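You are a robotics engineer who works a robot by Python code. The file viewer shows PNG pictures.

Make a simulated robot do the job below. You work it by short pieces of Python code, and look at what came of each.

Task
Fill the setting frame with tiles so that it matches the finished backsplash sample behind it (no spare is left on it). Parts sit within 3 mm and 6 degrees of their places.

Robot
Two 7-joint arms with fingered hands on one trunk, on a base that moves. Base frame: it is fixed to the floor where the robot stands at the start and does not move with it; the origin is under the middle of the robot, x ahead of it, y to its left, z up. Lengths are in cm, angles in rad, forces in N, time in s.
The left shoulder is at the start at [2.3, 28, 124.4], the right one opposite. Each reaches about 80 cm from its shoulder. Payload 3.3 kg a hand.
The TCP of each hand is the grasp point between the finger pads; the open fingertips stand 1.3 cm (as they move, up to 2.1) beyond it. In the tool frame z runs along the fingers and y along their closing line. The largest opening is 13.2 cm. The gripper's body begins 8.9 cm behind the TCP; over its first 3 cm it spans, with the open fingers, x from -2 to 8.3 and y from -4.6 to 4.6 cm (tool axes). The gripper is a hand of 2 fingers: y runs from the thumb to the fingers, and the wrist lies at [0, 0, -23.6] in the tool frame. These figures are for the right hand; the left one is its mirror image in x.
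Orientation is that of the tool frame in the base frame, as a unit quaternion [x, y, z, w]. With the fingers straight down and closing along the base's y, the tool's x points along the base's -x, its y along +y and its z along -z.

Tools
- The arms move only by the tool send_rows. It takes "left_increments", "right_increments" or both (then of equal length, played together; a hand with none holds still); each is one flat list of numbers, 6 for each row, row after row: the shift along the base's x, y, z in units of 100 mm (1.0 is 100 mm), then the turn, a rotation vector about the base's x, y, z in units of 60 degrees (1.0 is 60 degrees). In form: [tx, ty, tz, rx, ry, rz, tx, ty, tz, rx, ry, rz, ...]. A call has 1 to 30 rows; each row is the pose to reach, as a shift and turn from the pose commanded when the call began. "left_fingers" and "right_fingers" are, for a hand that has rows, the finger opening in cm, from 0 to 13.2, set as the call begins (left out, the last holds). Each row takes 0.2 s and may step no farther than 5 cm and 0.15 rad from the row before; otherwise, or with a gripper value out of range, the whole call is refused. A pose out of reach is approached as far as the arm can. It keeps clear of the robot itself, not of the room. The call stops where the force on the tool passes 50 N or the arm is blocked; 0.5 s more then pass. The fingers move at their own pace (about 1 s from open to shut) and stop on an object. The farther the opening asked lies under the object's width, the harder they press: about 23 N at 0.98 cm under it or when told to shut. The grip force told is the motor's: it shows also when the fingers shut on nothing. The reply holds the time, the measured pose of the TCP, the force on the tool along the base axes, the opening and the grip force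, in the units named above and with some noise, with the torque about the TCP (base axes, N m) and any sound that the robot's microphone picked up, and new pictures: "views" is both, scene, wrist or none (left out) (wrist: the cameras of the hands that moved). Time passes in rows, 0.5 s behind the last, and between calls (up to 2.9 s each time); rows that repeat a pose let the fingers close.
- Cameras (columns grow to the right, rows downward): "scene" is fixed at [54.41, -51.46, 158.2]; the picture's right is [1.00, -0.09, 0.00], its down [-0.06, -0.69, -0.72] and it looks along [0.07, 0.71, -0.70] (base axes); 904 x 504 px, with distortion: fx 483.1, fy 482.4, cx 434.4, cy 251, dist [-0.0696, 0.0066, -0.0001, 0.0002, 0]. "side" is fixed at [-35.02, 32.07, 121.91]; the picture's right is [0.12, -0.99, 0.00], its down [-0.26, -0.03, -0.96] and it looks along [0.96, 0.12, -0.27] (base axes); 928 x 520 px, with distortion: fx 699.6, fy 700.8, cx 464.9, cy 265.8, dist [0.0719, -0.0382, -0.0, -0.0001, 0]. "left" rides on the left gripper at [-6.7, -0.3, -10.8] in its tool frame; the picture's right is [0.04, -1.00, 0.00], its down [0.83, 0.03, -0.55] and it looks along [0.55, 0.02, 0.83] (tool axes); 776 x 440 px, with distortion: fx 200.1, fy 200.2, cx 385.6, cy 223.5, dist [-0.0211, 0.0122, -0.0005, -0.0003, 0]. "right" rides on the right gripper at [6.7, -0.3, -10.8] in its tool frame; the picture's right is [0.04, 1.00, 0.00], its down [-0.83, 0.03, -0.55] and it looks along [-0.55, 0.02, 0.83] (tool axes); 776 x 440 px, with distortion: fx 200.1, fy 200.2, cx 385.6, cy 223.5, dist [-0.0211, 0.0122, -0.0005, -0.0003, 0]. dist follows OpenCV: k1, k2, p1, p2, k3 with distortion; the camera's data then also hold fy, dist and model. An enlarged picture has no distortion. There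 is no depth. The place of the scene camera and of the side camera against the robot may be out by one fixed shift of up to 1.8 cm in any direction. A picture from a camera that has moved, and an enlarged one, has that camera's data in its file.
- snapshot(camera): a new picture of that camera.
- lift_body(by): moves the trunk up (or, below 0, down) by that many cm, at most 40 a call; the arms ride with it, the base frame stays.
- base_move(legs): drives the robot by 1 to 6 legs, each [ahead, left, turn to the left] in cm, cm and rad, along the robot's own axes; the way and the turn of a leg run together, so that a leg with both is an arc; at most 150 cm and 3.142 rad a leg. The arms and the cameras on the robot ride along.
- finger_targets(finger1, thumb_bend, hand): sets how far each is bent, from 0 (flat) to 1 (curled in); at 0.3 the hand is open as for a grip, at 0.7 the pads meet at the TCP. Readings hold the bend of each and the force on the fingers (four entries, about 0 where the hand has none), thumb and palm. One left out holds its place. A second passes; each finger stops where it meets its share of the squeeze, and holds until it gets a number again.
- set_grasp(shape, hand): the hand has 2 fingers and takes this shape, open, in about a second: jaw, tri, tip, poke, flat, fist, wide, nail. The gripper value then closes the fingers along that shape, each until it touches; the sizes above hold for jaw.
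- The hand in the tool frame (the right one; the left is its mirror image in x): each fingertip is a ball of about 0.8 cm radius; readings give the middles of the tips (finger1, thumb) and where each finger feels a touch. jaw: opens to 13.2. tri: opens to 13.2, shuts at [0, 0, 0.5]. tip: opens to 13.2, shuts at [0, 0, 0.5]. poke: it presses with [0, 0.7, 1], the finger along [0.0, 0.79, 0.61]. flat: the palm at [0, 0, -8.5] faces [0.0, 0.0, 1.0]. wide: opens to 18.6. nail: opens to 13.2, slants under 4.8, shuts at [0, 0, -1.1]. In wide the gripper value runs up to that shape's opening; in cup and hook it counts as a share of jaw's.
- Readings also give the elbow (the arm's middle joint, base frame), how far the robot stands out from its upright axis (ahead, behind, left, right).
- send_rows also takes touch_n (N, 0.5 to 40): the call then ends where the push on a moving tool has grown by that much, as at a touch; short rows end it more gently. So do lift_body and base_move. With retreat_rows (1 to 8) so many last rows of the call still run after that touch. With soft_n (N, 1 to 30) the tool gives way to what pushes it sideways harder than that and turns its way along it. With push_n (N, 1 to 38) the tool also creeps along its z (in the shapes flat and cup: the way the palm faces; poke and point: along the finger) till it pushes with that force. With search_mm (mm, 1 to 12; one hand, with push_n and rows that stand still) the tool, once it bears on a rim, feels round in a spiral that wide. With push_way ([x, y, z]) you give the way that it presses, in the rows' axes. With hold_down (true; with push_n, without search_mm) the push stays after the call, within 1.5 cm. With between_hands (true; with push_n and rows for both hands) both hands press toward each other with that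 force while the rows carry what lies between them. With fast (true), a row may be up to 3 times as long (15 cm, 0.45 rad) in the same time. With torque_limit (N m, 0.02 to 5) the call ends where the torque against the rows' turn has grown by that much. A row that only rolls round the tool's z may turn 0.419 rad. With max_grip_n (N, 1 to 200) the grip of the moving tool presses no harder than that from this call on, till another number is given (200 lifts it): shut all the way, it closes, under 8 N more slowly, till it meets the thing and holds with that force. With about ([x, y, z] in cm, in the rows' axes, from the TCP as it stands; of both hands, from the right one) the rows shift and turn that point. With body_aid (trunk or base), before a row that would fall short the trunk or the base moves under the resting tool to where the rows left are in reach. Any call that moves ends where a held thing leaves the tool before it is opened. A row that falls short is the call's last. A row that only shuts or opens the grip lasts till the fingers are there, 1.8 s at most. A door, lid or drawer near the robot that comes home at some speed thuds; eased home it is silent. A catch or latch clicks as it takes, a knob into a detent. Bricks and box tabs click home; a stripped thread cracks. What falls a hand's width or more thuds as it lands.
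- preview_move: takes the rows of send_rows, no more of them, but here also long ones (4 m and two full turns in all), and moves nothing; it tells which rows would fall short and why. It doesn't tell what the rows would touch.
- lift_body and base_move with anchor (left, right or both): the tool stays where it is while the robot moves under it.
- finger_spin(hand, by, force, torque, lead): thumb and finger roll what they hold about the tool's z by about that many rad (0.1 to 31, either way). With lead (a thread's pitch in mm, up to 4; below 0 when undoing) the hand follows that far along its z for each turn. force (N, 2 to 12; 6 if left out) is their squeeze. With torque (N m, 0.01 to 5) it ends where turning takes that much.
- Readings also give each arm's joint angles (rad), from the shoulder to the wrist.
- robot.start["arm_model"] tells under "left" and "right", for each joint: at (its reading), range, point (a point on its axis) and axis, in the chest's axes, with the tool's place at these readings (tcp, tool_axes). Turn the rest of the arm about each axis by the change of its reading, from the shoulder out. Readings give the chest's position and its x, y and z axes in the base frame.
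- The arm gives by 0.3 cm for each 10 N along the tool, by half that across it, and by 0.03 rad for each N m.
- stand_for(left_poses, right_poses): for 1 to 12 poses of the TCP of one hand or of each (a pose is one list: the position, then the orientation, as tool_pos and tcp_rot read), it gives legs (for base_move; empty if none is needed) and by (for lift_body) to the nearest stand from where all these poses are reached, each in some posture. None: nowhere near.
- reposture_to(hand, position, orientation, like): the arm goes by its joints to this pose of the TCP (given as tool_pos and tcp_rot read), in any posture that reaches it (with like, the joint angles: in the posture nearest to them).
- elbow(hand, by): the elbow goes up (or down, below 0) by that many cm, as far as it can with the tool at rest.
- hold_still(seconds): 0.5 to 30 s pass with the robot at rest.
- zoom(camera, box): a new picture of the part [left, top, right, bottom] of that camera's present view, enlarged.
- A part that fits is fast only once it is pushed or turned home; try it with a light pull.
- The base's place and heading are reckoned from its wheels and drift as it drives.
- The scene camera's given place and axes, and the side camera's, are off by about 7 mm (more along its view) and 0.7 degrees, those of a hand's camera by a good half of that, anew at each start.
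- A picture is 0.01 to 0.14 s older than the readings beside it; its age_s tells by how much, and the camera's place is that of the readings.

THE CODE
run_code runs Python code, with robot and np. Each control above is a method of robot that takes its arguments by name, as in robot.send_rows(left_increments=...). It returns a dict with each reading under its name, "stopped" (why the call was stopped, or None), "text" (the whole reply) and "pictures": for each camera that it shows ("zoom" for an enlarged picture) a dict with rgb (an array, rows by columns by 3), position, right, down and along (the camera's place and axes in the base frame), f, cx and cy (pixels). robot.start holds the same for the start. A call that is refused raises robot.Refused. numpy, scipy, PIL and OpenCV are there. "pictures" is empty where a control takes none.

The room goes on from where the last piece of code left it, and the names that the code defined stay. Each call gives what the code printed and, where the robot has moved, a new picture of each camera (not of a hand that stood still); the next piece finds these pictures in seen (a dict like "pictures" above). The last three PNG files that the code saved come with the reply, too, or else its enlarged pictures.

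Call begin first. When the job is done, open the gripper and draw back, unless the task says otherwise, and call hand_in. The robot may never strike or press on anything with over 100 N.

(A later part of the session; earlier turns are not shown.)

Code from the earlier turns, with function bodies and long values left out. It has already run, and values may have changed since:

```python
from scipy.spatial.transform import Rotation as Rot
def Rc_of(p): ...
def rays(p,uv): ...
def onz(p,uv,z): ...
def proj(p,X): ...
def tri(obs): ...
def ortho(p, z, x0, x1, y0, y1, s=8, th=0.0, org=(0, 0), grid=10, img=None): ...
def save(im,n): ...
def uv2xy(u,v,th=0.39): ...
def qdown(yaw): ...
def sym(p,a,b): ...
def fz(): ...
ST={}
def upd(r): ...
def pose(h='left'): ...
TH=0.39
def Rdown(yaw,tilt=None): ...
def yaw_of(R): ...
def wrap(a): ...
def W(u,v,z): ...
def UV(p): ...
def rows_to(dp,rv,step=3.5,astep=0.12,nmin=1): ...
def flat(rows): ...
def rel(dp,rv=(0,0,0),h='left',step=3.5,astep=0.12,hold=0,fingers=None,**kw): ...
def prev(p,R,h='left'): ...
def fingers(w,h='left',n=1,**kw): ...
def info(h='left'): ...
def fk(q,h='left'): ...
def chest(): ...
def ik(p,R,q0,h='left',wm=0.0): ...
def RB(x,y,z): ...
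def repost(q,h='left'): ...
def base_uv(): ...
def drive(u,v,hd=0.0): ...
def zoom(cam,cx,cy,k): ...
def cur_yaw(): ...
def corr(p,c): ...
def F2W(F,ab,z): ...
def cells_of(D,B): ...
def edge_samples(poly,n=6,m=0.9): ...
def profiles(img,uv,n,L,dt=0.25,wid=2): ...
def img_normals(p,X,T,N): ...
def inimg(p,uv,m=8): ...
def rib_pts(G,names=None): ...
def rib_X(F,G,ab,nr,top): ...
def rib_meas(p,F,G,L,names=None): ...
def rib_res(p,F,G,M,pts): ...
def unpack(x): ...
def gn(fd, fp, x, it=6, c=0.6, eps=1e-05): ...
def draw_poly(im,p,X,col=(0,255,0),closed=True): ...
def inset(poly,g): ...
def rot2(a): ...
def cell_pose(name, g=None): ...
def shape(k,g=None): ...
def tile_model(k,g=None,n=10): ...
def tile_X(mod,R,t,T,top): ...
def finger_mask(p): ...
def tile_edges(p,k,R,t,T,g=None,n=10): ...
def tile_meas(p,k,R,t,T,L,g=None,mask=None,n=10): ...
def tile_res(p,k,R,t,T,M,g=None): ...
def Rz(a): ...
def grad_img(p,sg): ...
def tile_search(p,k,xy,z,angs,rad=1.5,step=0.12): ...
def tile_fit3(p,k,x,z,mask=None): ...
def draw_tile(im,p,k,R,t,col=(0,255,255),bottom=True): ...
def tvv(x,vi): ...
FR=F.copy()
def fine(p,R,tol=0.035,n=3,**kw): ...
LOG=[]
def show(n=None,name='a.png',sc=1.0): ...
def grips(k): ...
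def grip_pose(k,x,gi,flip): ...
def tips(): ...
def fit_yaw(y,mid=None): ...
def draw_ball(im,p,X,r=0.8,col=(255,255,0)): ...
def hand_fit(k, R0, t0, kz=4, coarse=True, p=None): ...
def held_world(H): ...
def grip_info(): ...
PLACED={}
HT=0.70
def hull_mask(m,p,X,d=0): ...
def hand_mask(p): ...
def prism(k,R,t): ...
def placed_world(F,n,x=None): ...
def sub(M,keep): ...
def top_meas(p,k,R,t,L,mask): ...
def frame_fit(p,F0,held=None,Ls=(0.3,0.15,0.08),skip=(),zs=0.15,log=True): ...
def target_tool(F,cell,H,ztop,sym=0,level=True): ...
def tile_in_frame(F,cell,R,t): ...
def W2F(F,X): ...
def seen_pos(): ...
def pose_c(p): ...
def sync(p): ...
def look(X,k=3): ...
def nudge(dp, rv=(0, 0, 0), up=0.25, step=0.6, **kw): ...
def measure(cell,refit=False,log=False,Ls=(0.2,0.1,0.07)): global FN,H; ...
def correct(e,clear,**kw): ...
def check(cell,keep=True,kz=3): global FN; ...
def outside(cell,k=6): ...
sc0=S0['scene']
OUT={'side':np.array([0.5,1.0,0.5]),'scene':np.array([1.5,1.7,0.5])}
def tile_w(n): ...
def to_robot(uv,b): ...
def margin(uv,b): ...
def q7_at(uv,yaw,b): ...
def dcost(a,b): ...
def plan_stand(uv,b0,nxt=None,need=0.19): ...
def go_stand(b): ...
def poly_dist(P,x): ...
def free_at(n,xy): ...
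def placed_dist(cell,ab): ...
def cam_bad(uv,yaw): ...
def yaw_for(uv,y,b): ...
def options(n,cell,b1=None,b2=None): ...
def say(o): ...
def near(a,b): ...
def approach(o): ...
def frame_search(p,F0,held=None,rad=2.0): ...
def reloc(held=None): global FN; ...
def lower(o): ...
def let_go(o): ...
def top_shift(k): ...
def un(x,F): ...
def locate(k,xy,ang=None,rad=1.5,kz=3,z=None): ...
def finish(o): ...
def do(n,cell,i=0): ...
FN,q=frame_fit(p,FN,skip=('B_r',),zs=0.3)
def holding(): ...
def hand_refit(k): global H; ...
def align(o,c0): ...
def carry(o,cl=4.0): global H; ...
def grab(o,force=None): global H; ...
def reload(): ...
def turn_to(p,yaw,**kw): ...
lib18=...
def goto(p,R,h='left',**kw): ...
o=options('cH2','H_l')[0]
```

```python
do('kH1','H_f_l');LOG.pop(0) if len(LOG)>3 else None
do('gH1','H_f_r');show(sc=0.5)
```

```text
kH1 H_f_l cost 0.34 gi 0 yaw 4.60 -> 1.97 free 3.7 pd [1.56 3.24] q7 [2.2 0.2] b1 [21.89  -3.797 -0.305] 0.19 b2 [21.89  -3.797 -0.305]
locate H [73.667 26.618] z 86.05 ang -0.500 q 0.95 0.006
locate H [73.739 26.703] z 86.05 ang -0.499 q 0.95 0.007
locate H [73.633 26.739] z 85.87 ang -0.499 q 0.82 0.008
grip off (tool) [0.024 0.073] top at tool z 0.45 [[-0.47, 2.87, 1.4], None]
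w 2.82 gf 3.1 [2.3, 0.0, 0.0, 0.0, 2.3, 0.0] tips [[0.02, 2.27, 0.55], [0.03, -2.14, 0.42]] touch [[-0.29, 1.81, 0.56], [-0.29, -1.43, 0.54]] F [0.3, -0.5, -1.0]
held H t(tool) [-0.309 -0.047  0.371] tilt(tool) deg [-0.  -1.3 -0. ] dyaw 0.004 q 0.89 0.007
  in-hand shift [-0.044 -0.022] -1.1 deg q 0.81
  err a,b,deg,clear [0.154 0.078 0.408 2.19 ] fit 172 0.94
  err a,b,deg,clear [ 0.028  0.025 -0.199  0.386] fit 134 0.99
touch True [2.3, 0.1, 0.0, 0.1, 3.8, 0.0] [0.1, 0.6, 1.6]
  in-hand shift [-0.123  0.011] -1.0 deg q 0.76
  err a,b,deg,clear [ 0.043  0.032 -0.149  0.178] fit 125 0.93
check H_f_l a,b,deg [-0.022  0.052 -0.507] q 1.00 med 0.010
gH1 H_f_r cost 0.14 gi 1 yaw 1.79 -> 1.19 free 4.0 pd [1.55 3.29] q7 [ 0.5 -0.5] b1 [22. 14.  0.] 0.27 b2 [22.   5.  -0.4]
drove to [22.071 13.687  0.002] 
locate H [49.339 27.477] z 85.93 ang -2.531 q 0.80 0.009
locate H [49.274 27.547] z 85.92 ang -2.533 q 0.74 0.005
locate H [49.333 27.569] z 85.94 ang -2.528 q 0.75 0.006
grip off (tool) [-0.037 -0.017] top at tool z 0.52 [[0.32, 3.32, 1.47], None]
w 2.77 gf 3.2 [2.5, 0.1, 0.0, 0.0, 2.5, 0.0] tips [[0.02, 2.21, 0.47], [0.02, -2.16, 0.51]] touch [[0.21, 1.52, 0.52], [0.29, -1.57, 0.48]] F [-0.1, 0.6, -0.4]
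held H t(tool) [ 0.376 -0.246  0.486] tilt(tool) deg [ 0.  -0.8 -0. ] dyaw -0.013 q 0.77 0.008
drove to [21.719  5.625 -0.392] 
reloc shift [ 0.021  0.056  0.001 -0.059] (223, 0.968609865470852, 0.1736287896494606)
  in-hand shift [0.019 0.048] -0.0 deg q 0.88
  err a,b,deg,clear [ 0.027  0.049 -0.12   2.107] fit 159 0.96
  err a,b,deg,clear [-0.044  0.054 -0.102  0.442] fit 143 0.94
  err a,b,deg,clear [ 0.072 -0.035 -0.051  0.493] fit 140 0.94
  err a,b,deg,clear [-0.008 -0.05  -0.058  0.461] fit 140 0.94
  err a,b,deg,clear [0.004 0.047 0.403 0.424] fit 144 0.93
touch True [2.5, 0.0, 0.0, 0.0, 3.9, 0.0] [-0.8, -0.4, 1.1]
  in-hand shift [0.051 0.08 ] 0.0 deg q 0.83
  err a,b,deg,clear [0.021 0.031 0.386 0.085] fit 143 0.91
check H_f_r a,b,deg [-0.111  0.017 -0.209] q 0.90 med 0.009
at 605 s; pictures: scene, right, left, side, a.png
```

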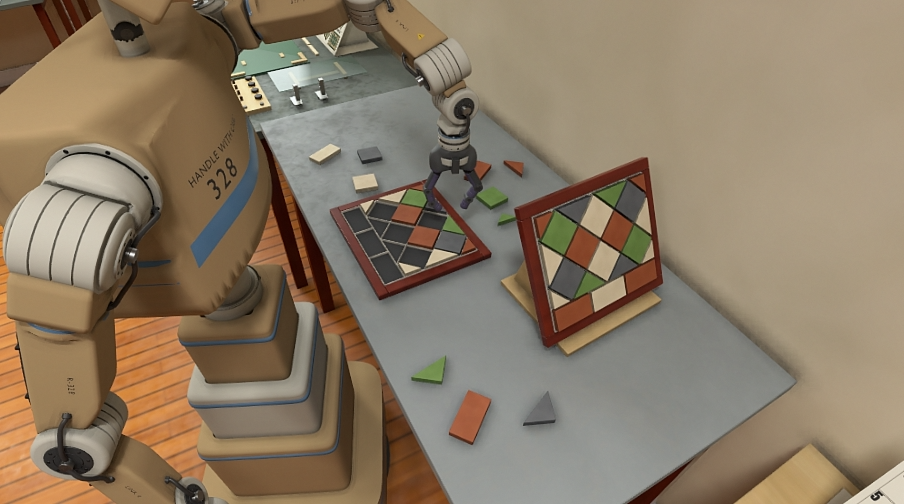

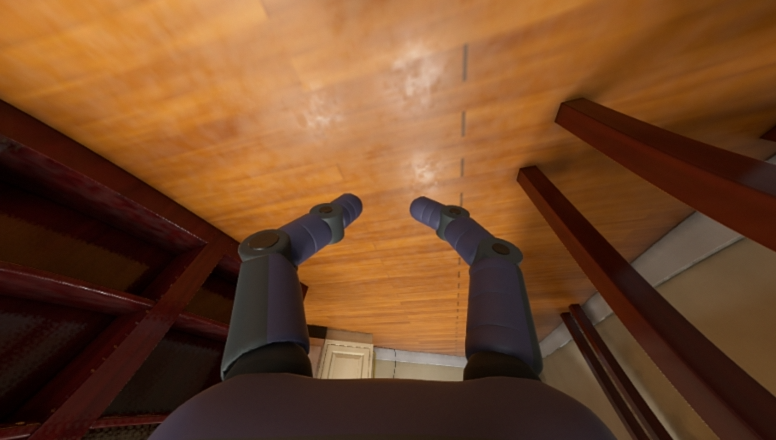

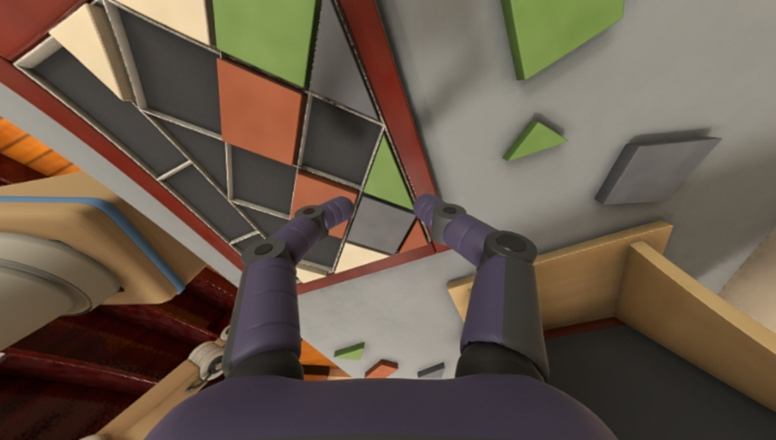

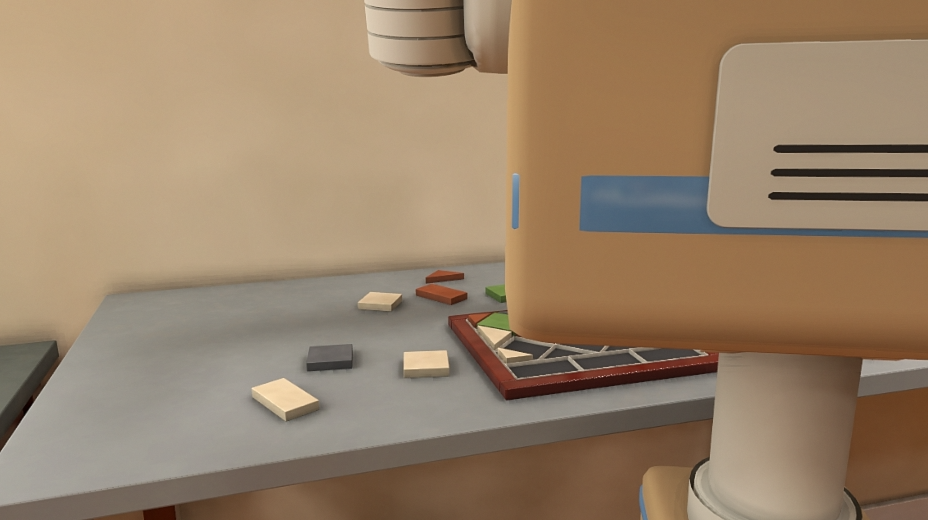

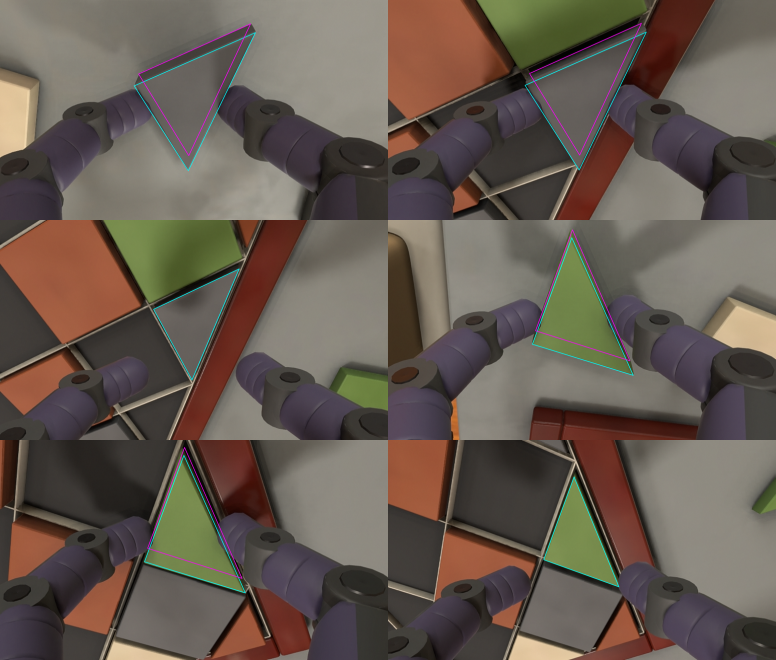

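```python
do('gH2','H_n_l');show(sc=0.5)
for o_ in options('kH2','H_n_r')[:3]: say(o_)
```

```text
gH2 H_n_l cost 0.25 gi 1 yaw -0.23 -> 1.19 free 4.1 pd [4.37 1.45] q7 [-1.1  0.6] b1 [22.  2. -1.] 0.27 b2 [22. 23. -1.]
drove to [22.292  1.811 -1.004] 
locate H [ 49.867 -29.388] z 86.08 ang -1.407 q 0.97 0.012
locate H [ 49.915 -29.404] z 86.05 ang -1.407 q 0.97 0.006
locate H [ 49.863 -29.425] z 86.07 ang -1.410 q 0.90 0.004
grip off (tool) [0.032 0.043] top at tool z 0.36 [[-0.17, 3.27, 1.55], None]
w 2.76 gf 3.2 [2.4, 0.1, 0.0, 0.1, 2.4, 0.0] tips [[0.01, 2.33, 0.47], [-0.03, -2.1, 0.55]] touch [[-0.19, 1.69, 0.49], [-0.21, -1.51, 0.54]] F [0.5, -0.9, -0.9]
held H t(tool) [-0.249  0.416  0.431] tilt(tool) deg [ 0. -0.  0.] dyaw 0.000 q 0.86 0.003
drove to [22.221 22.707 -1.   ] 
reloc shift [ 0.185 -0.063  0.003  0.011] (286, 0.9265734265734266, 0.21227922850135822)
  in-hand shift [-0.003 -0.053] -1.2 deg q 0.76
held H t(tool) [-0.312  0.434  0.499] tilt(tool) deg [0. 1. 0.] dyaw 0.003 q 0.93 0.003
  err a,b,deg,clear [-0.005  0.107  0.042  2.204] fit 200 0.89
  err a,b,deg,clear [-0.009  0.012  0.024  0.35 ] fit 137 0.91
touch True [3.4, 0.0, 0.0, 0.0, 2.3, 0.0] [0.3, -0.2, 0.4]
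  in-hand shift [-0.    -0.016] 0.0 deg q 0.86
  err a,b,deg,clear [-0.023 -0.037  0.04   0.09 ] fit 130 0.94
check H_n_l a,b,deg [ 0.041 -0.01   0.277] q 0.95 med 0.002
kH2 H_n_r cost 0.25 gi 1 yaw 0.01 -> 1.19 free 5.8 pd [4.38 1.41] q7 [-1.1  0.6] b1 [ 22. -16.  -1.] 0.33 b2 [22. 14. -1.]
kH2 H_n_r cost 1.59 gi 1 yaw 3.15 -> -1.95 free 5.8 pd [1.41 4.38] q7 [ 2.1 -2.6] b1 [ 22. -16.  -1.] 0.33 b2 [22. 14. -1.]
kH2 H_n_r cost 3.68 gi 0 yaw 3.93 -> -1.17 free 4.2 pd [1.49 4.37] q7 [ 2.8 -1.8] b1 [ 22. -16.  -1.] 0.33 b2 [22. 14. -1.]
at 639 s; pictures: scene, right, left, side, a.png
```

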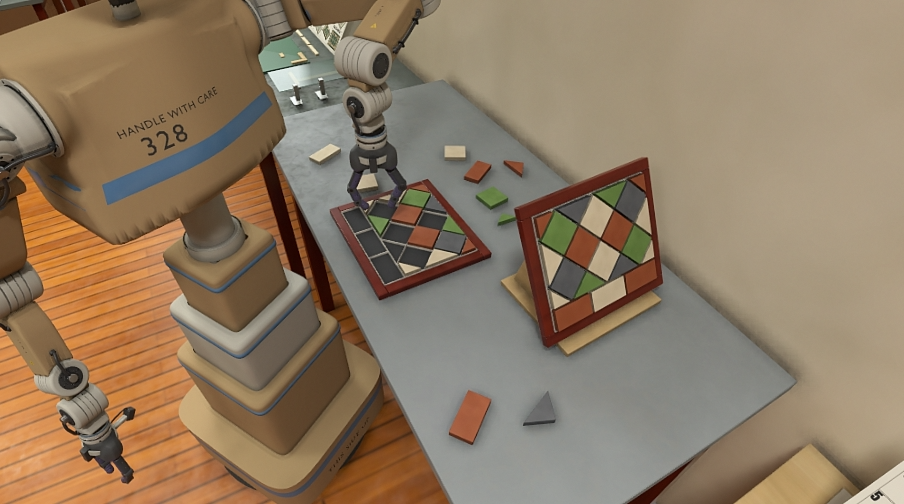

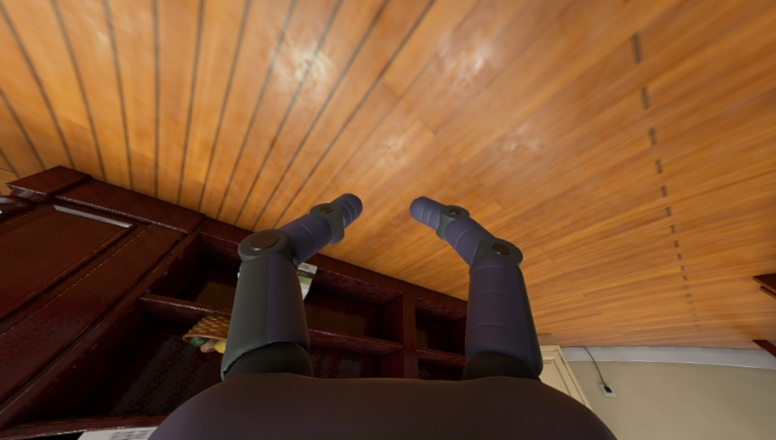

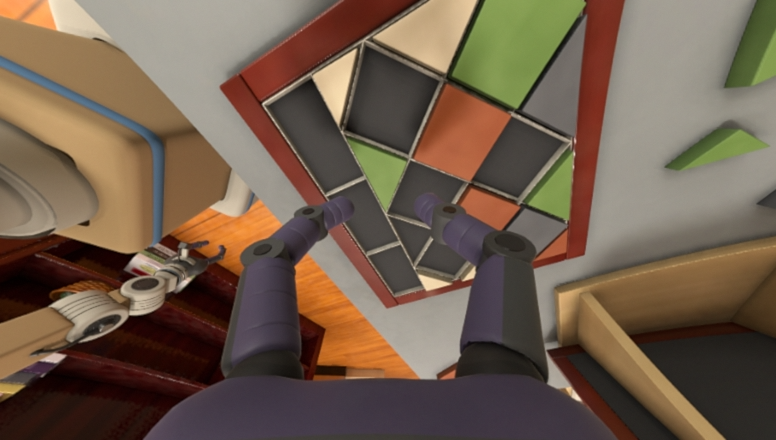

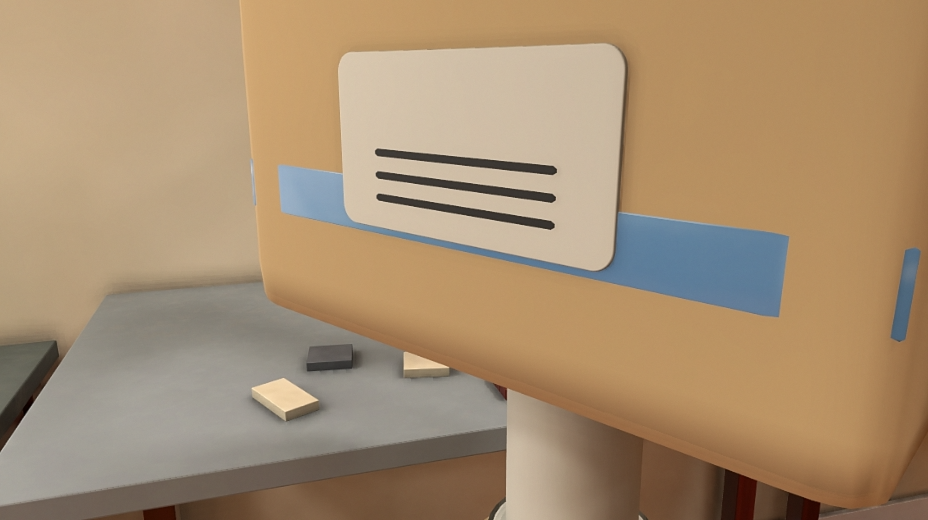

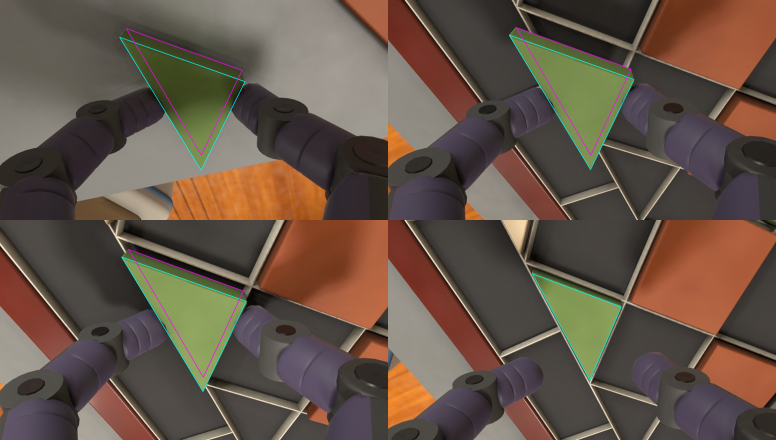

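```python
o=options('kH2','H_n_r')[0];go_stand(o['b1']);turn_to(W(56,-43,93),0.01,fingers=5);approach(o);info();print(UV(np.array(ST['left_elbow'])));show(sc=0.5)
```

```text
drove to [ 21.594 -15.774  -1.006] 
locate H [ 61.44  -43.987] z 85.95 ang -1.169 q 0.65 0.010
locate H [ 61.988 -43.966] z 86.01 ang -1.171 q 0.82 0.003
left uvz [ 61.193 -44.375  87.822] yaw 0.013 zaxis [-0.001  0.001 -1.   ] q [1.74, 0.15, -2.241, 1.307, -0.976, 0.309, -0.932] w 4.95 F [0.3, 0.6, -0.1] gf 0.2
[ 63.983 -25.781 128.38 ]
at 654 s; pictures: scene, right, left, side, a.png
```

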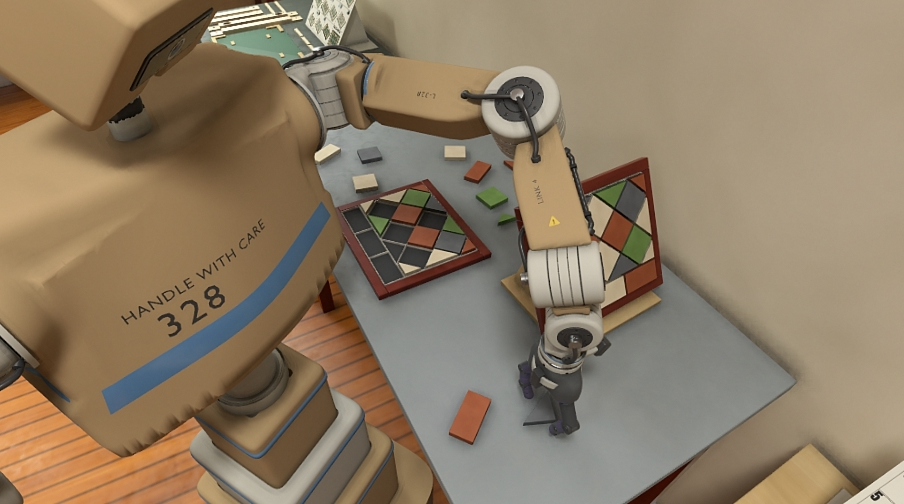

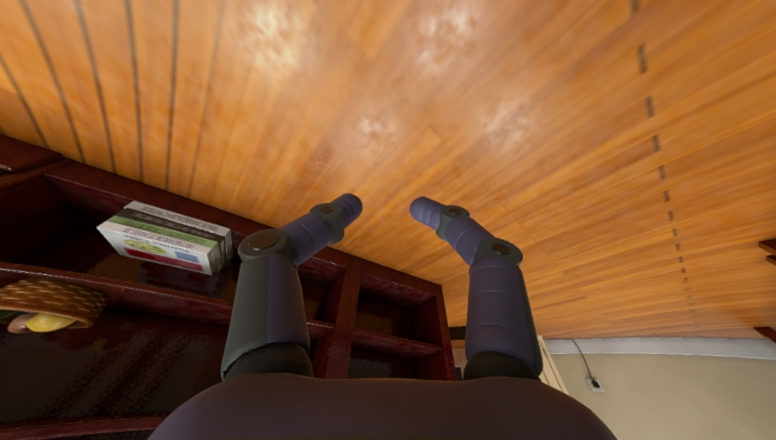

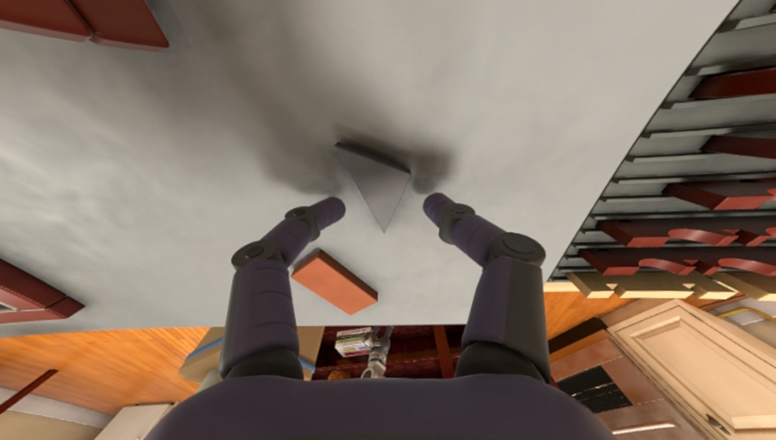

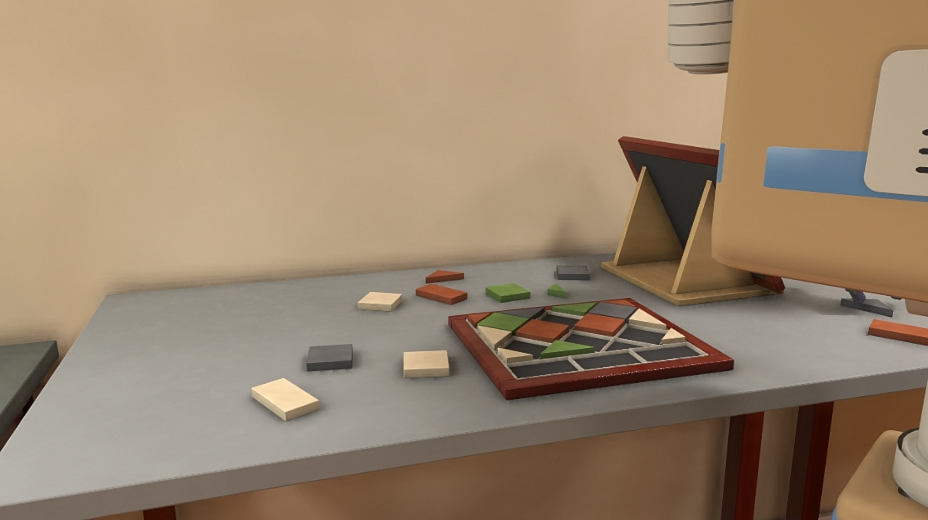

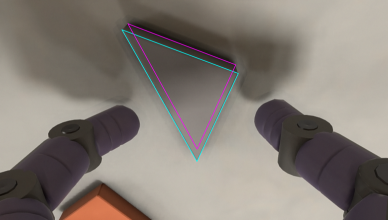

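```python
grab(o);hand_refit('H');rel([0,0,2.5],step=1);turn_to(W(55,-42,91.5),0.01,step=2,astep=0.09)
o['b2']=np.array([22,5,-0.7]);print(margin(UV(F2W(FN,cell_pose('H_n_r')[0],0)[0]),o['b2']))
finish(o);show(sc=0.5)
```

```text
locate H [ 61.926 -43.899] z 86.09 ang -1.172 q 0.82 0.003
grip off (tool) [-0.005 -0.013] top at tool z 0.39 [[-0.05, 3.29, 1.37], None]
w 2.61 gf 3.0 [2.7, 0.1, 0.0, 0.0, 2.8, 0.0] tips [[-0.01, 2.39, 0.47], [0.0, -2.01, 0.56]] touch [[-0.17, 1.7, 0.46], [-0.35, -1.46, 0.5]] F [0.1, 0.0, 0.0]
held H t(tool) [-0.373  0.44   0.387] tilt(tool) deg [ 0.  -0.8  0. ] dyaw -0.004 q 0.79 0.011
0.2592648162675804
  in-hand shift [-0.013 -0.001] -0.2 deg q 0.83
drove to [21.919  4.927 -0.69 ] 
reloc shift [ 0.051  0.312 -0.001  0.074] (231, 0.9090909090909091, 0.2797835907441015)
  in-hand shift [-0.001 -0.058] -1.6 deg q 0.79
held H t(tool) [-0.414  0.432  0.412] tilt(tool) deg [ 0.  -1.4  0. ] dyaw -0.013 q 0.84 0.006
  err a,b,deg,clear [-0.018  0.102 -0.734  2.107] fit 137 0.85
  err a,b,deg,clear [ 0.037 -0.071 -0.148  0.503] fit 112 0.79
  err a,b,deg,clear [-0.033  0.028 -0.19   0.499] fit 117 0.83
touch True [3.8, 0.1, 0.0, 0.0, 2.8, 0.0] [1.2, -1.2, 1.2]
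  in-hand shift [-0.005 -0.003] 0.1 deg q 0.79
  err a,b,deg,clear [-0.071  0.057 -0.161  0.196] fit 116 0.81
check H_n_r a,b,deg [-0.007  0.074  0.757] q 0.95 med 0.008
at 683 s; pictures: scene, right, left, side, a.png
```

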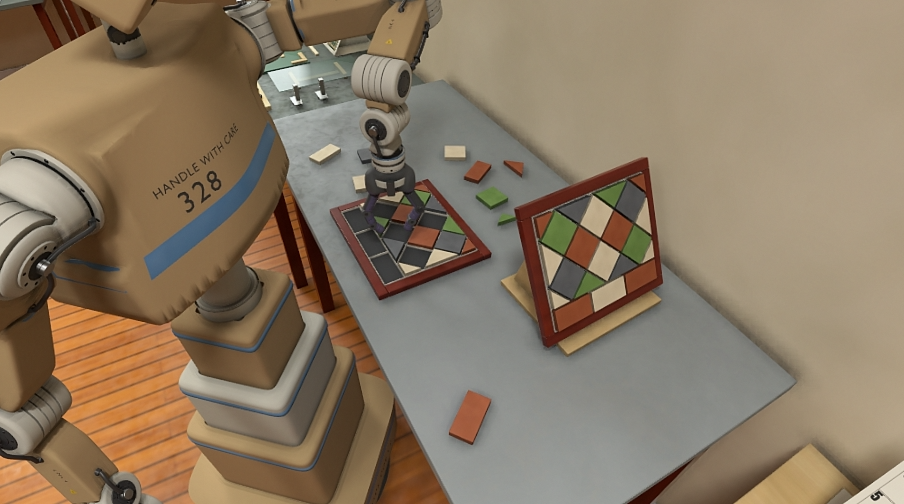

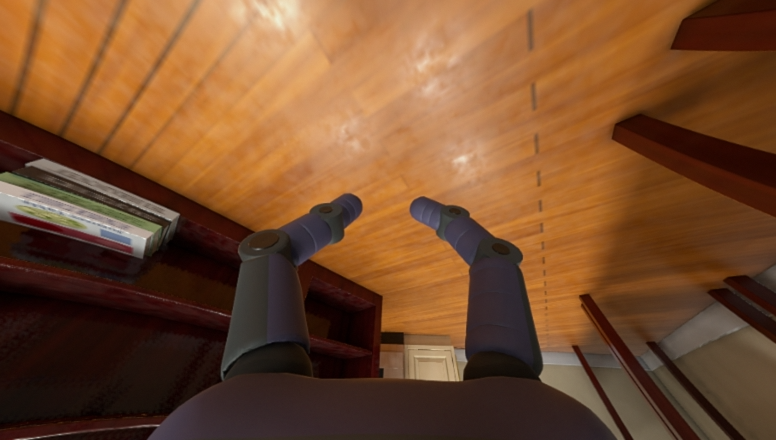

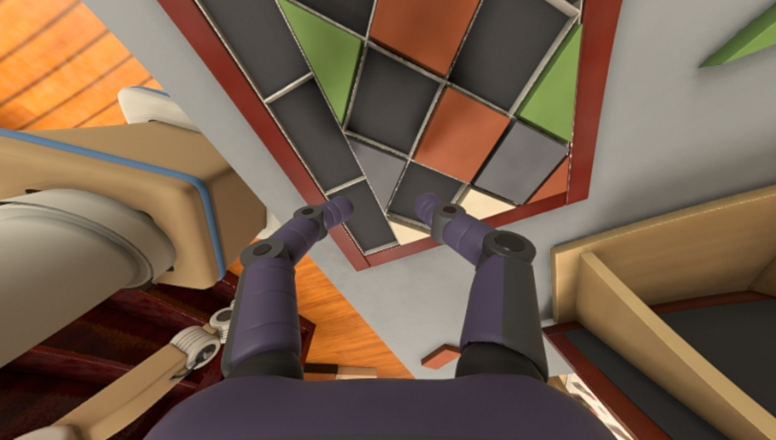

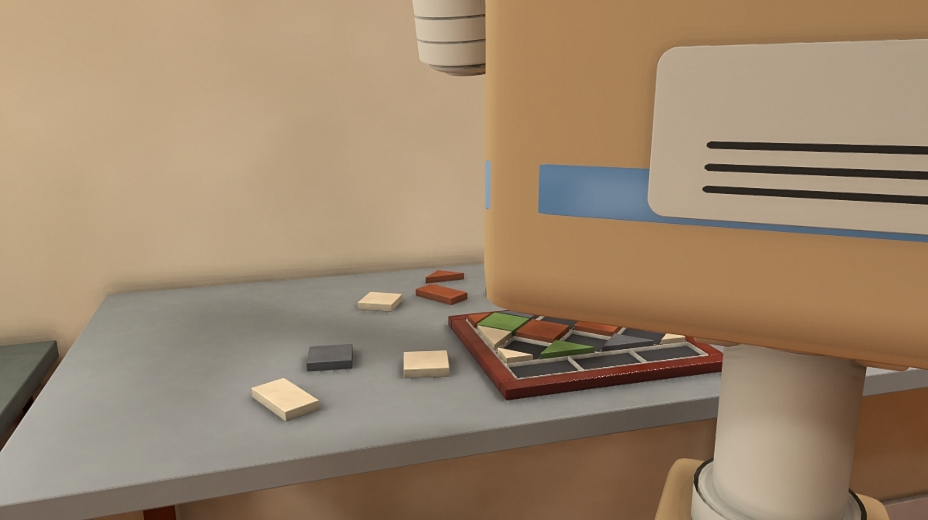

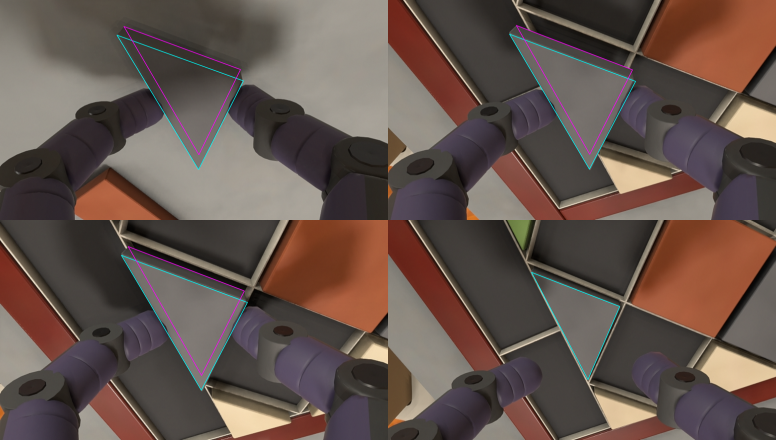

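```python
for o_ in options('tB2','B_r')[:3]: say(o_)
do('tB2','B_r');show(sc=0.5)
```

```text
tB2 B_r cost 0.27 gi 1 yaw 2.24 -> 0.01 free 24.6 pd [2.59 2.76] q7 [ 1.3 -0.5] b1 [22. -7. -1.] 0.27 b2 [22. 11. -1.]
tB2 B_r cost 0.30 gi 1 yaw -0.90 -> 0.01 free 24.6 pd [2.59 2.76] q7 [-1.8 -0.5] b1 [22. -7. -1.] 0.27 b2 [22. 11. -1.]
tB2 B_r cost 1.46 gi 0 yaw 0.67 -> 1.58 free 24.8 pd [5.56 0.65] q7 [-0.3  1.1] b1 [22. -7. -1.] 0.27 b2 [22. 11. -1.]
tB2 B_r cost 0.27 gi 1 yaw 2.24 -> 0.01 free 24.6 pd [2.59 2.76] q7 [ 1.3 -0.5] b1 [22. -7. -1.] 0.27 b2 [22. 11. -1.]
drove to [21.777 -6.703 -1.004] 
locate B [ 51.352 -39.072] z 86.03 ang 0.664 q 0.74 0.010
locate B [ 51.364 -39.159] z 85.95 ang 0.664 q 0.64 0.002
locate B [ 51.54  -39.318] z 86.03 ang 0.663 q 0.76 0.002
grip off (tool) [ 0.272 -0.032] top at tool z 0.42 [[0.18, 6.21, 1.38], None]
locate B [ 51.37  -39.155] z 85.88 ang 0.662 q 0.76 0.004
grip off (tool) [-0.024  0.022] top at tool z 0.41 [[0.12, 6.18, 1.31], None]
w 7.43 gf 6.1 [5.6, 0.0, 0.1, 0.0, 5.6, 0.0] tips [[-0.01, 4.4, 0.5], [0.02, -4.77, 0.45]] touch [[0.09, 3.84, 0.51], [0.03, -4.08, 0.47]] F [0.2, 0.6, -0.4]
held B t(tool) [-0.274 -0.12   0.522] tilt(tool) deg [0.  4.6 0. ] dyaw -0.003 q 0.84 0.006
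drove to [21.703 10.713 -1.003] 
reloc shift [-0.142 -0.197 -0.002  0.077] (207, 0.961352657004831, 0.23115760747365666)
  in-hand shift [0.    0.003] -0.0 deg q 0.82
  err a,b,deg,clear [ 0.043 -0.065  0.048  2.199] fit 97 0.92
  err a,b,deg,clear [-0.014  0.092  0.057  0.433] fit 88 0.88
  err a,b,deg,clear [-0.029 -0.01   0.134  0.563] fit 89 0.87
touch True [5.8, 0.0, 0.1, 0.1, 6.3, 0.0] [0.6, 0.6, 0.2]
  in-hand shift [ 0.023 -0.007] 0.0 deg q 0.64
  err a,b,deg,clear [ 0.053 -0.017  0.138 -0.064] fit 87 0.77
check B_r a,b,deg [-0.141 -0.008  0.074] q 0.46 med 0.056
at 721 s; pictures: scene, right, left, side, a.png
```

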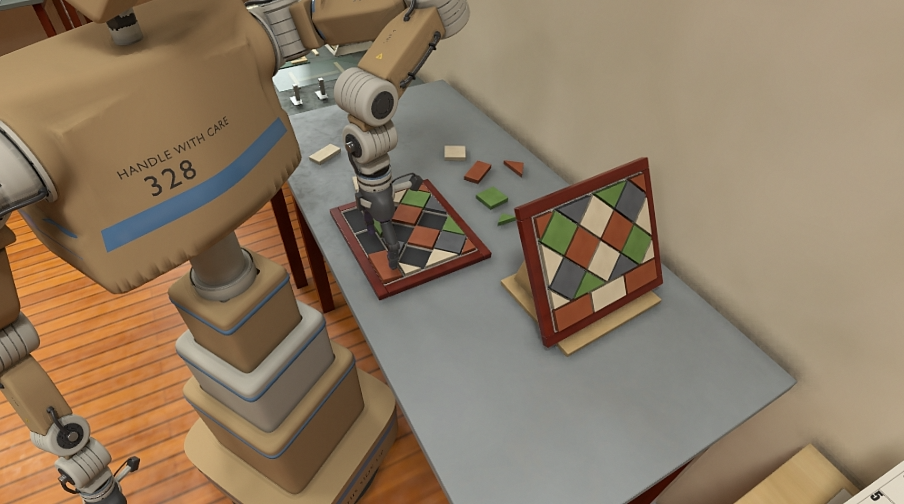

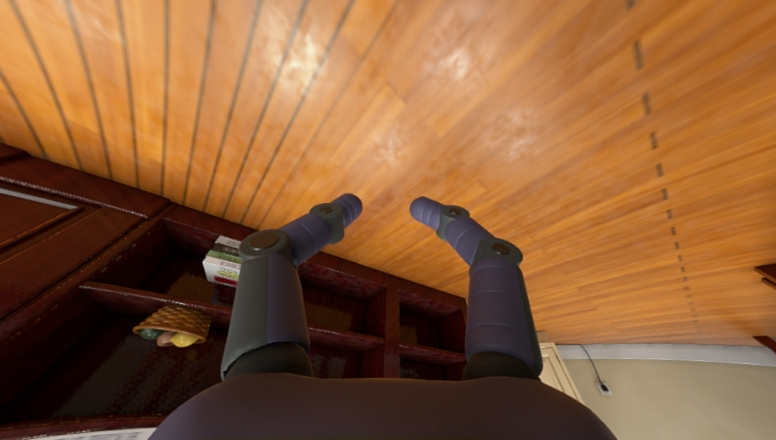

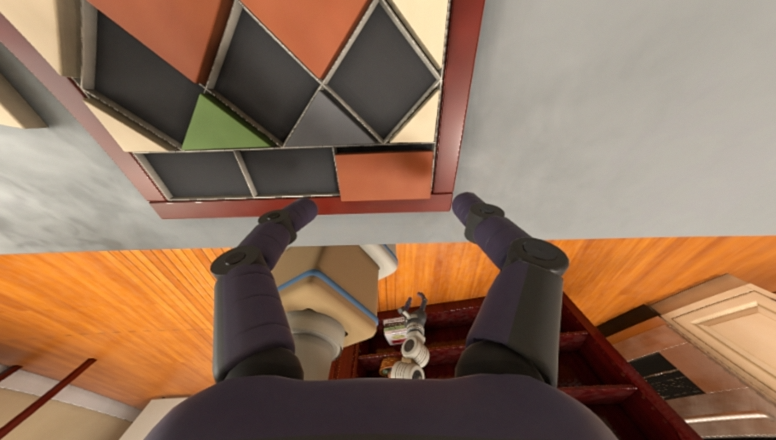

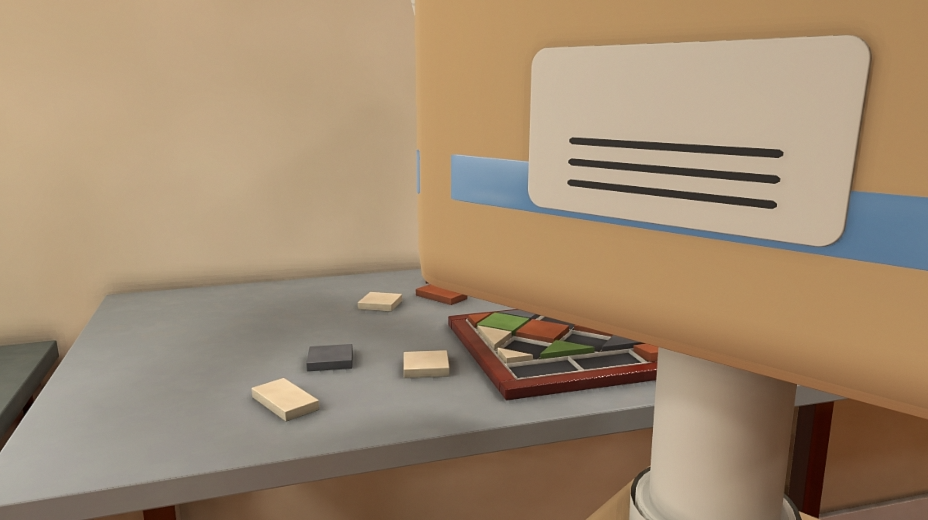

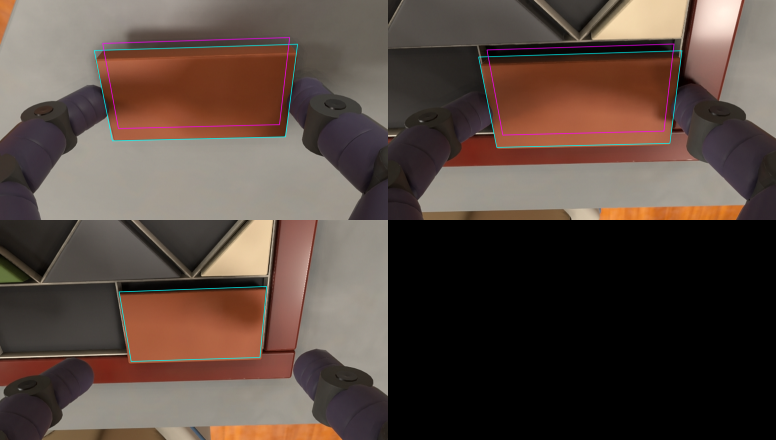

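```python
cell='B_r';c_,a_,_=cell_pose(cell);keepP=PLACED.pop(cell);X=F2W(FN,c_,FN[3]+HT)[0];VV=[]
for yaw,d in ((0.0,(-2,0)),(1.57,(0,0)),(3.0,(3,0))):
    turn_to(np.r_[F2W(FN,c_+d,0)[0,:2],91.0],yaw,fingers=12.5)
    p=look(X,2);F_,q=frame_fit(p,FN,skip=(cell,),log=False,zs=0.3);p=look(X,4);VV.append((p,F_));print(q)
    im=p['rgb'].copy();draw_tile(im,p,'B',*placed_world(F_,cell,np.r_[c_,a_]),bottom=False);LOG.append(im)
uv=proj(sc0,F2W(FR,c_,86.5)+OUT['scene'])[0];LOG.append(zoom('scene',uv[0],uv[1],6)['rgb'])
show()
```

```text
(92, 0.8260869565217391, 0.3699232458426912)
(102, 0.9215686274509803, 0.33714295784885484)
(142, 0.9084507042253521, 0.40001143624145563)
at 728 s; pictures: scene, left, side, a.png
```

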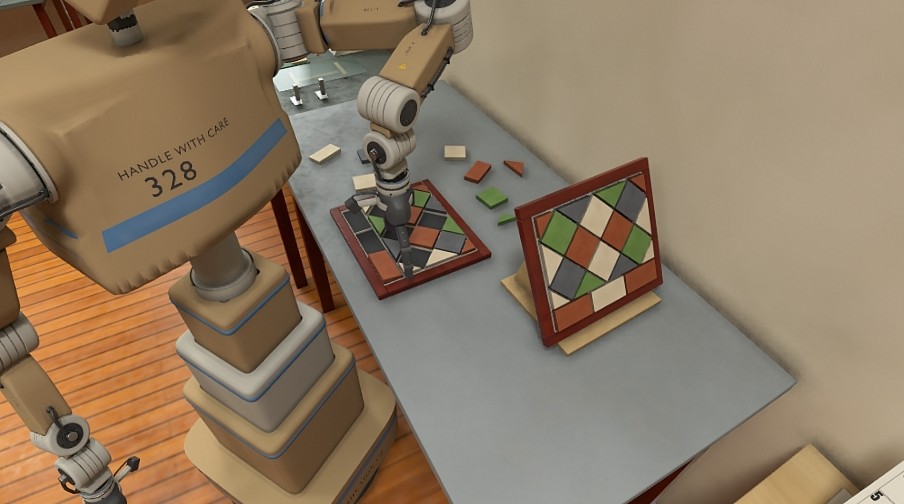

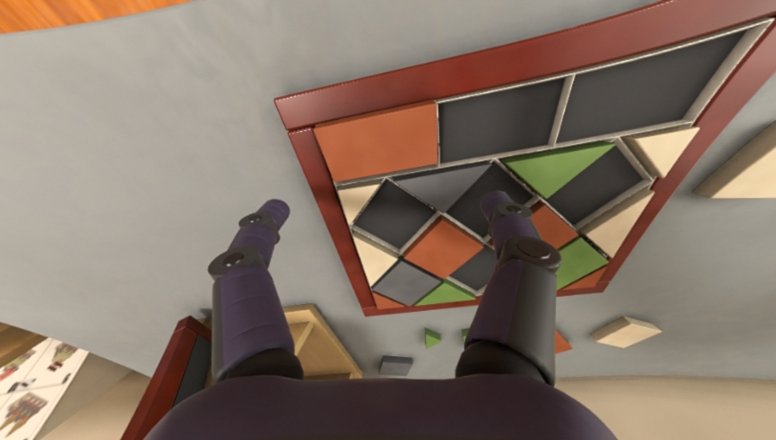

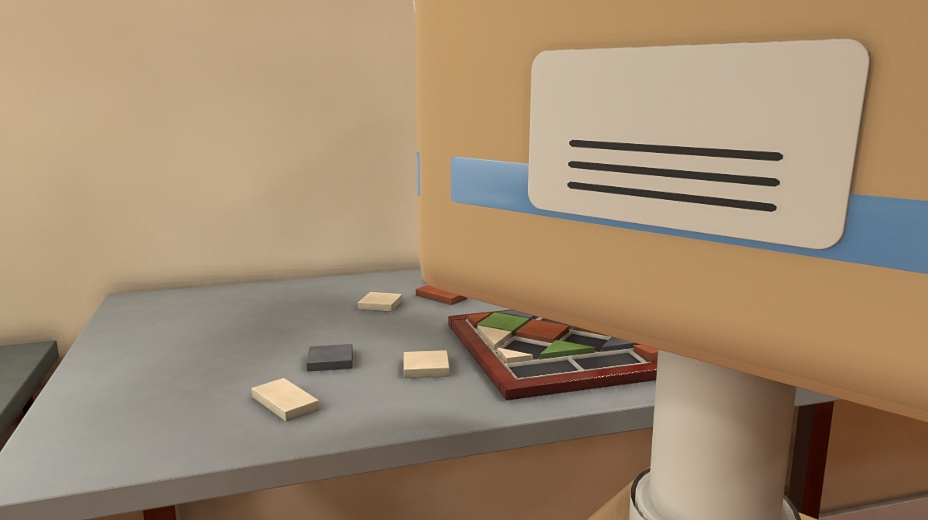

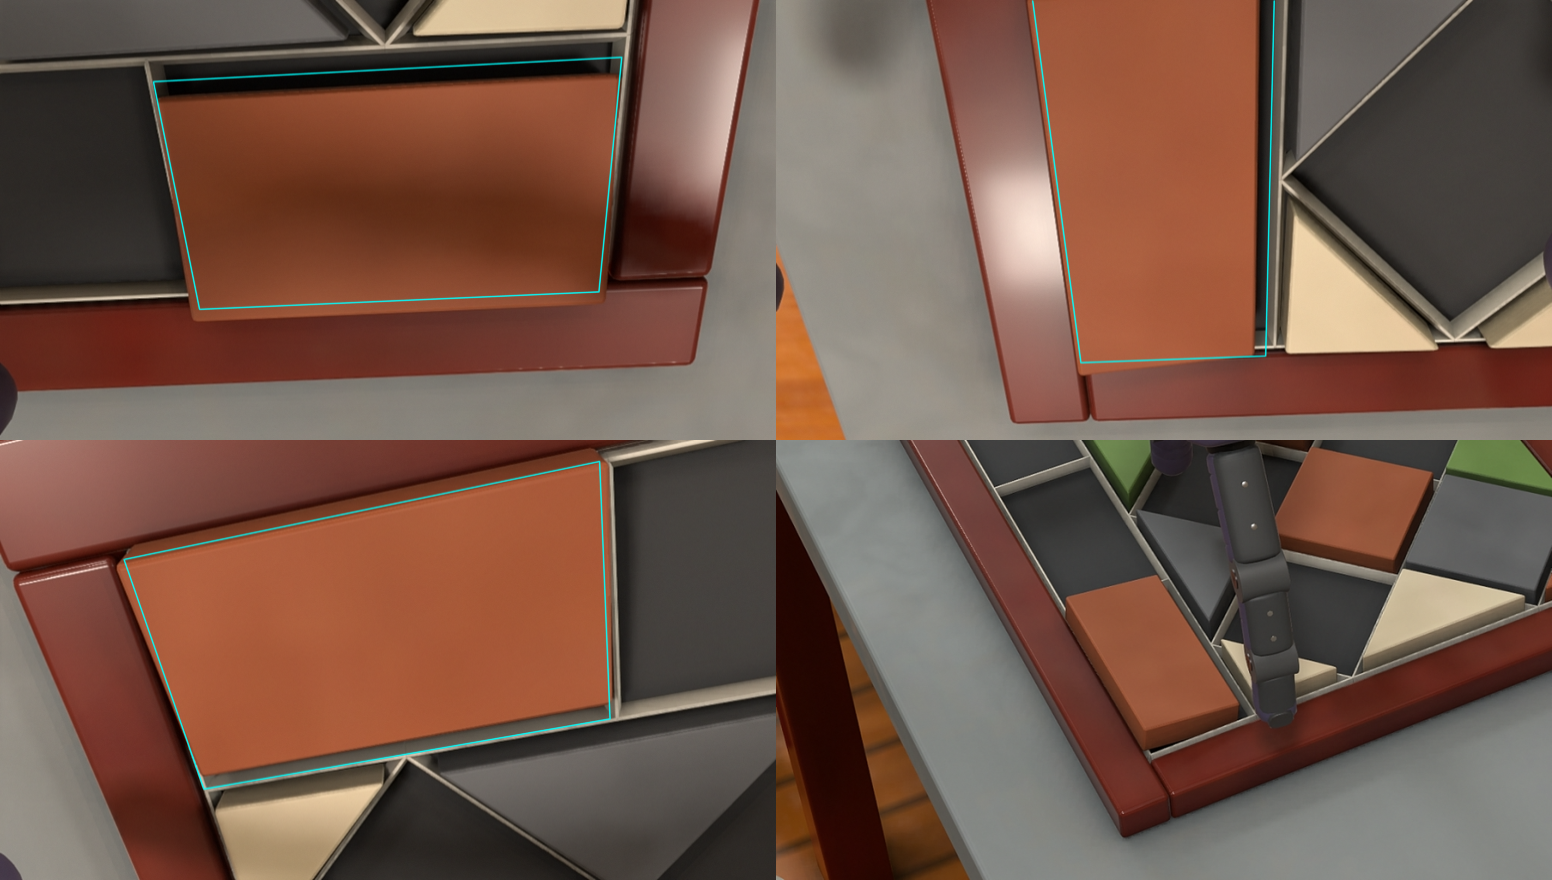

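```python
def fit_multi(VV,k,x0,wfree=True):
    def poly(x):
        P=shape(k).copy()
        if k=='B': P[:,1]*=(1+x[6]);P[:,0]*=(1+x[7])
        return P
    def un(x,F): return Rz(F[2])@Rot.from_rotvec([x[4],x[5],0]).as_matrix()@Rz(x[2]),F2W(F,x[:2],F[3]+x[3])[0]
    x=np.array(x0,float)
    for L in (12,7,4,3):
        MM=[]
        for p,F_ in VV:
            M=tile_meas(p,k,*un(x,F_),0.0,L,None,finger_mask(p),14);MM.append(M)
        def fd(x):
            mod=edge_samples(poly(x),14,0.45)[0];out=[]
            for (p,F_),M in zip(VV,MM):
                R,t=un(x,F_);out.append(np.sum((proj(p,np.c_[mod[M['i']],np.zeros(len(M['i']))]@R.T+t)-M['m'])*M['n'],1))
            return np.concatenate(out)
        x,r,s_=gn(fd,lambda x:x[6:]/(0.05 if k=='B' else 1e-4),x,it=4,c=max(.6,L/5))
    return x,r,poly(x)
x,r,P=fit_multi(VV,'B',np.r_[c_+[-0.15,0],a_,HT+0.28,0,0.14,0,0]);print(x[:2]-c_,np.degrees(x[2]-a_),'z',x[3],'tilt',np.degrees(x[4:6]),P[0]*2,np.median(np.abs(r)))
def rel_goto(ab,z,yaw,**kw):
    global FN
    p=look(pose()[0]-[0,0,3],2);FN,q=frame_fit(p,FN,skip=SKIP,log=False,zs=0.3)
    P0,R0=pose();return nudge(F2W(FN,ab,FN[3]+z)[0]-P0,[0,0,wrap(yaw+FN[2]-TH-yaw_of(R0))],**kw)
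SKIP=('B_r',)
turn_to(np.r_[F2W(FN,[-14.0,c_[1]],0)[0,:2],90.5],0.0,fingers=3.5)
rel_goto([-14.0,c_[1]],2.5,0.0);rel_goto([-14.0,c_[1]],2.3,0.0)
r=rel([0,0,-0.9],step=0.07,touch_n=1.5);print(r['stopped']);grip_info()
nudge([0,0,0.15]);p=look(pose()[0]-[0,0,1],2);FN,q=frame_fit(p,FN,skip=SKIP,log=False,zs=0.3);print(W2F(FN,pose()[0]),pose()[0][2]-FN[3])
LOG.append(look(pose()[0]-[0,0,1],3)['rgb']);show()
```

```text
[-0.14   0.019] 0.02845411899771004 z 0.8896849389729405 tilt [-0.011  7.928] [-7.963 -4.065] 0.35933269805778006
stopped in row 9 (left hand): the force on the tool changed by as much as was asked; the commanded pose now lies on the row's line, as far along as the tool got
w 3.61 gf 0.0 [0.4, 0.0, 0.0, 0.0, 0.1, 0.1] tips [[-0.08, 2.57, 0.55], [-0.03, -2.61, 0.31]] touch [[-0.32, 2.49, 1.56], None] F [-0.3, 0.6, -0.5]
[-14.119  -8.314] 1.752062510318197
at 740 s; pictures: scene, left, side, a.png
```

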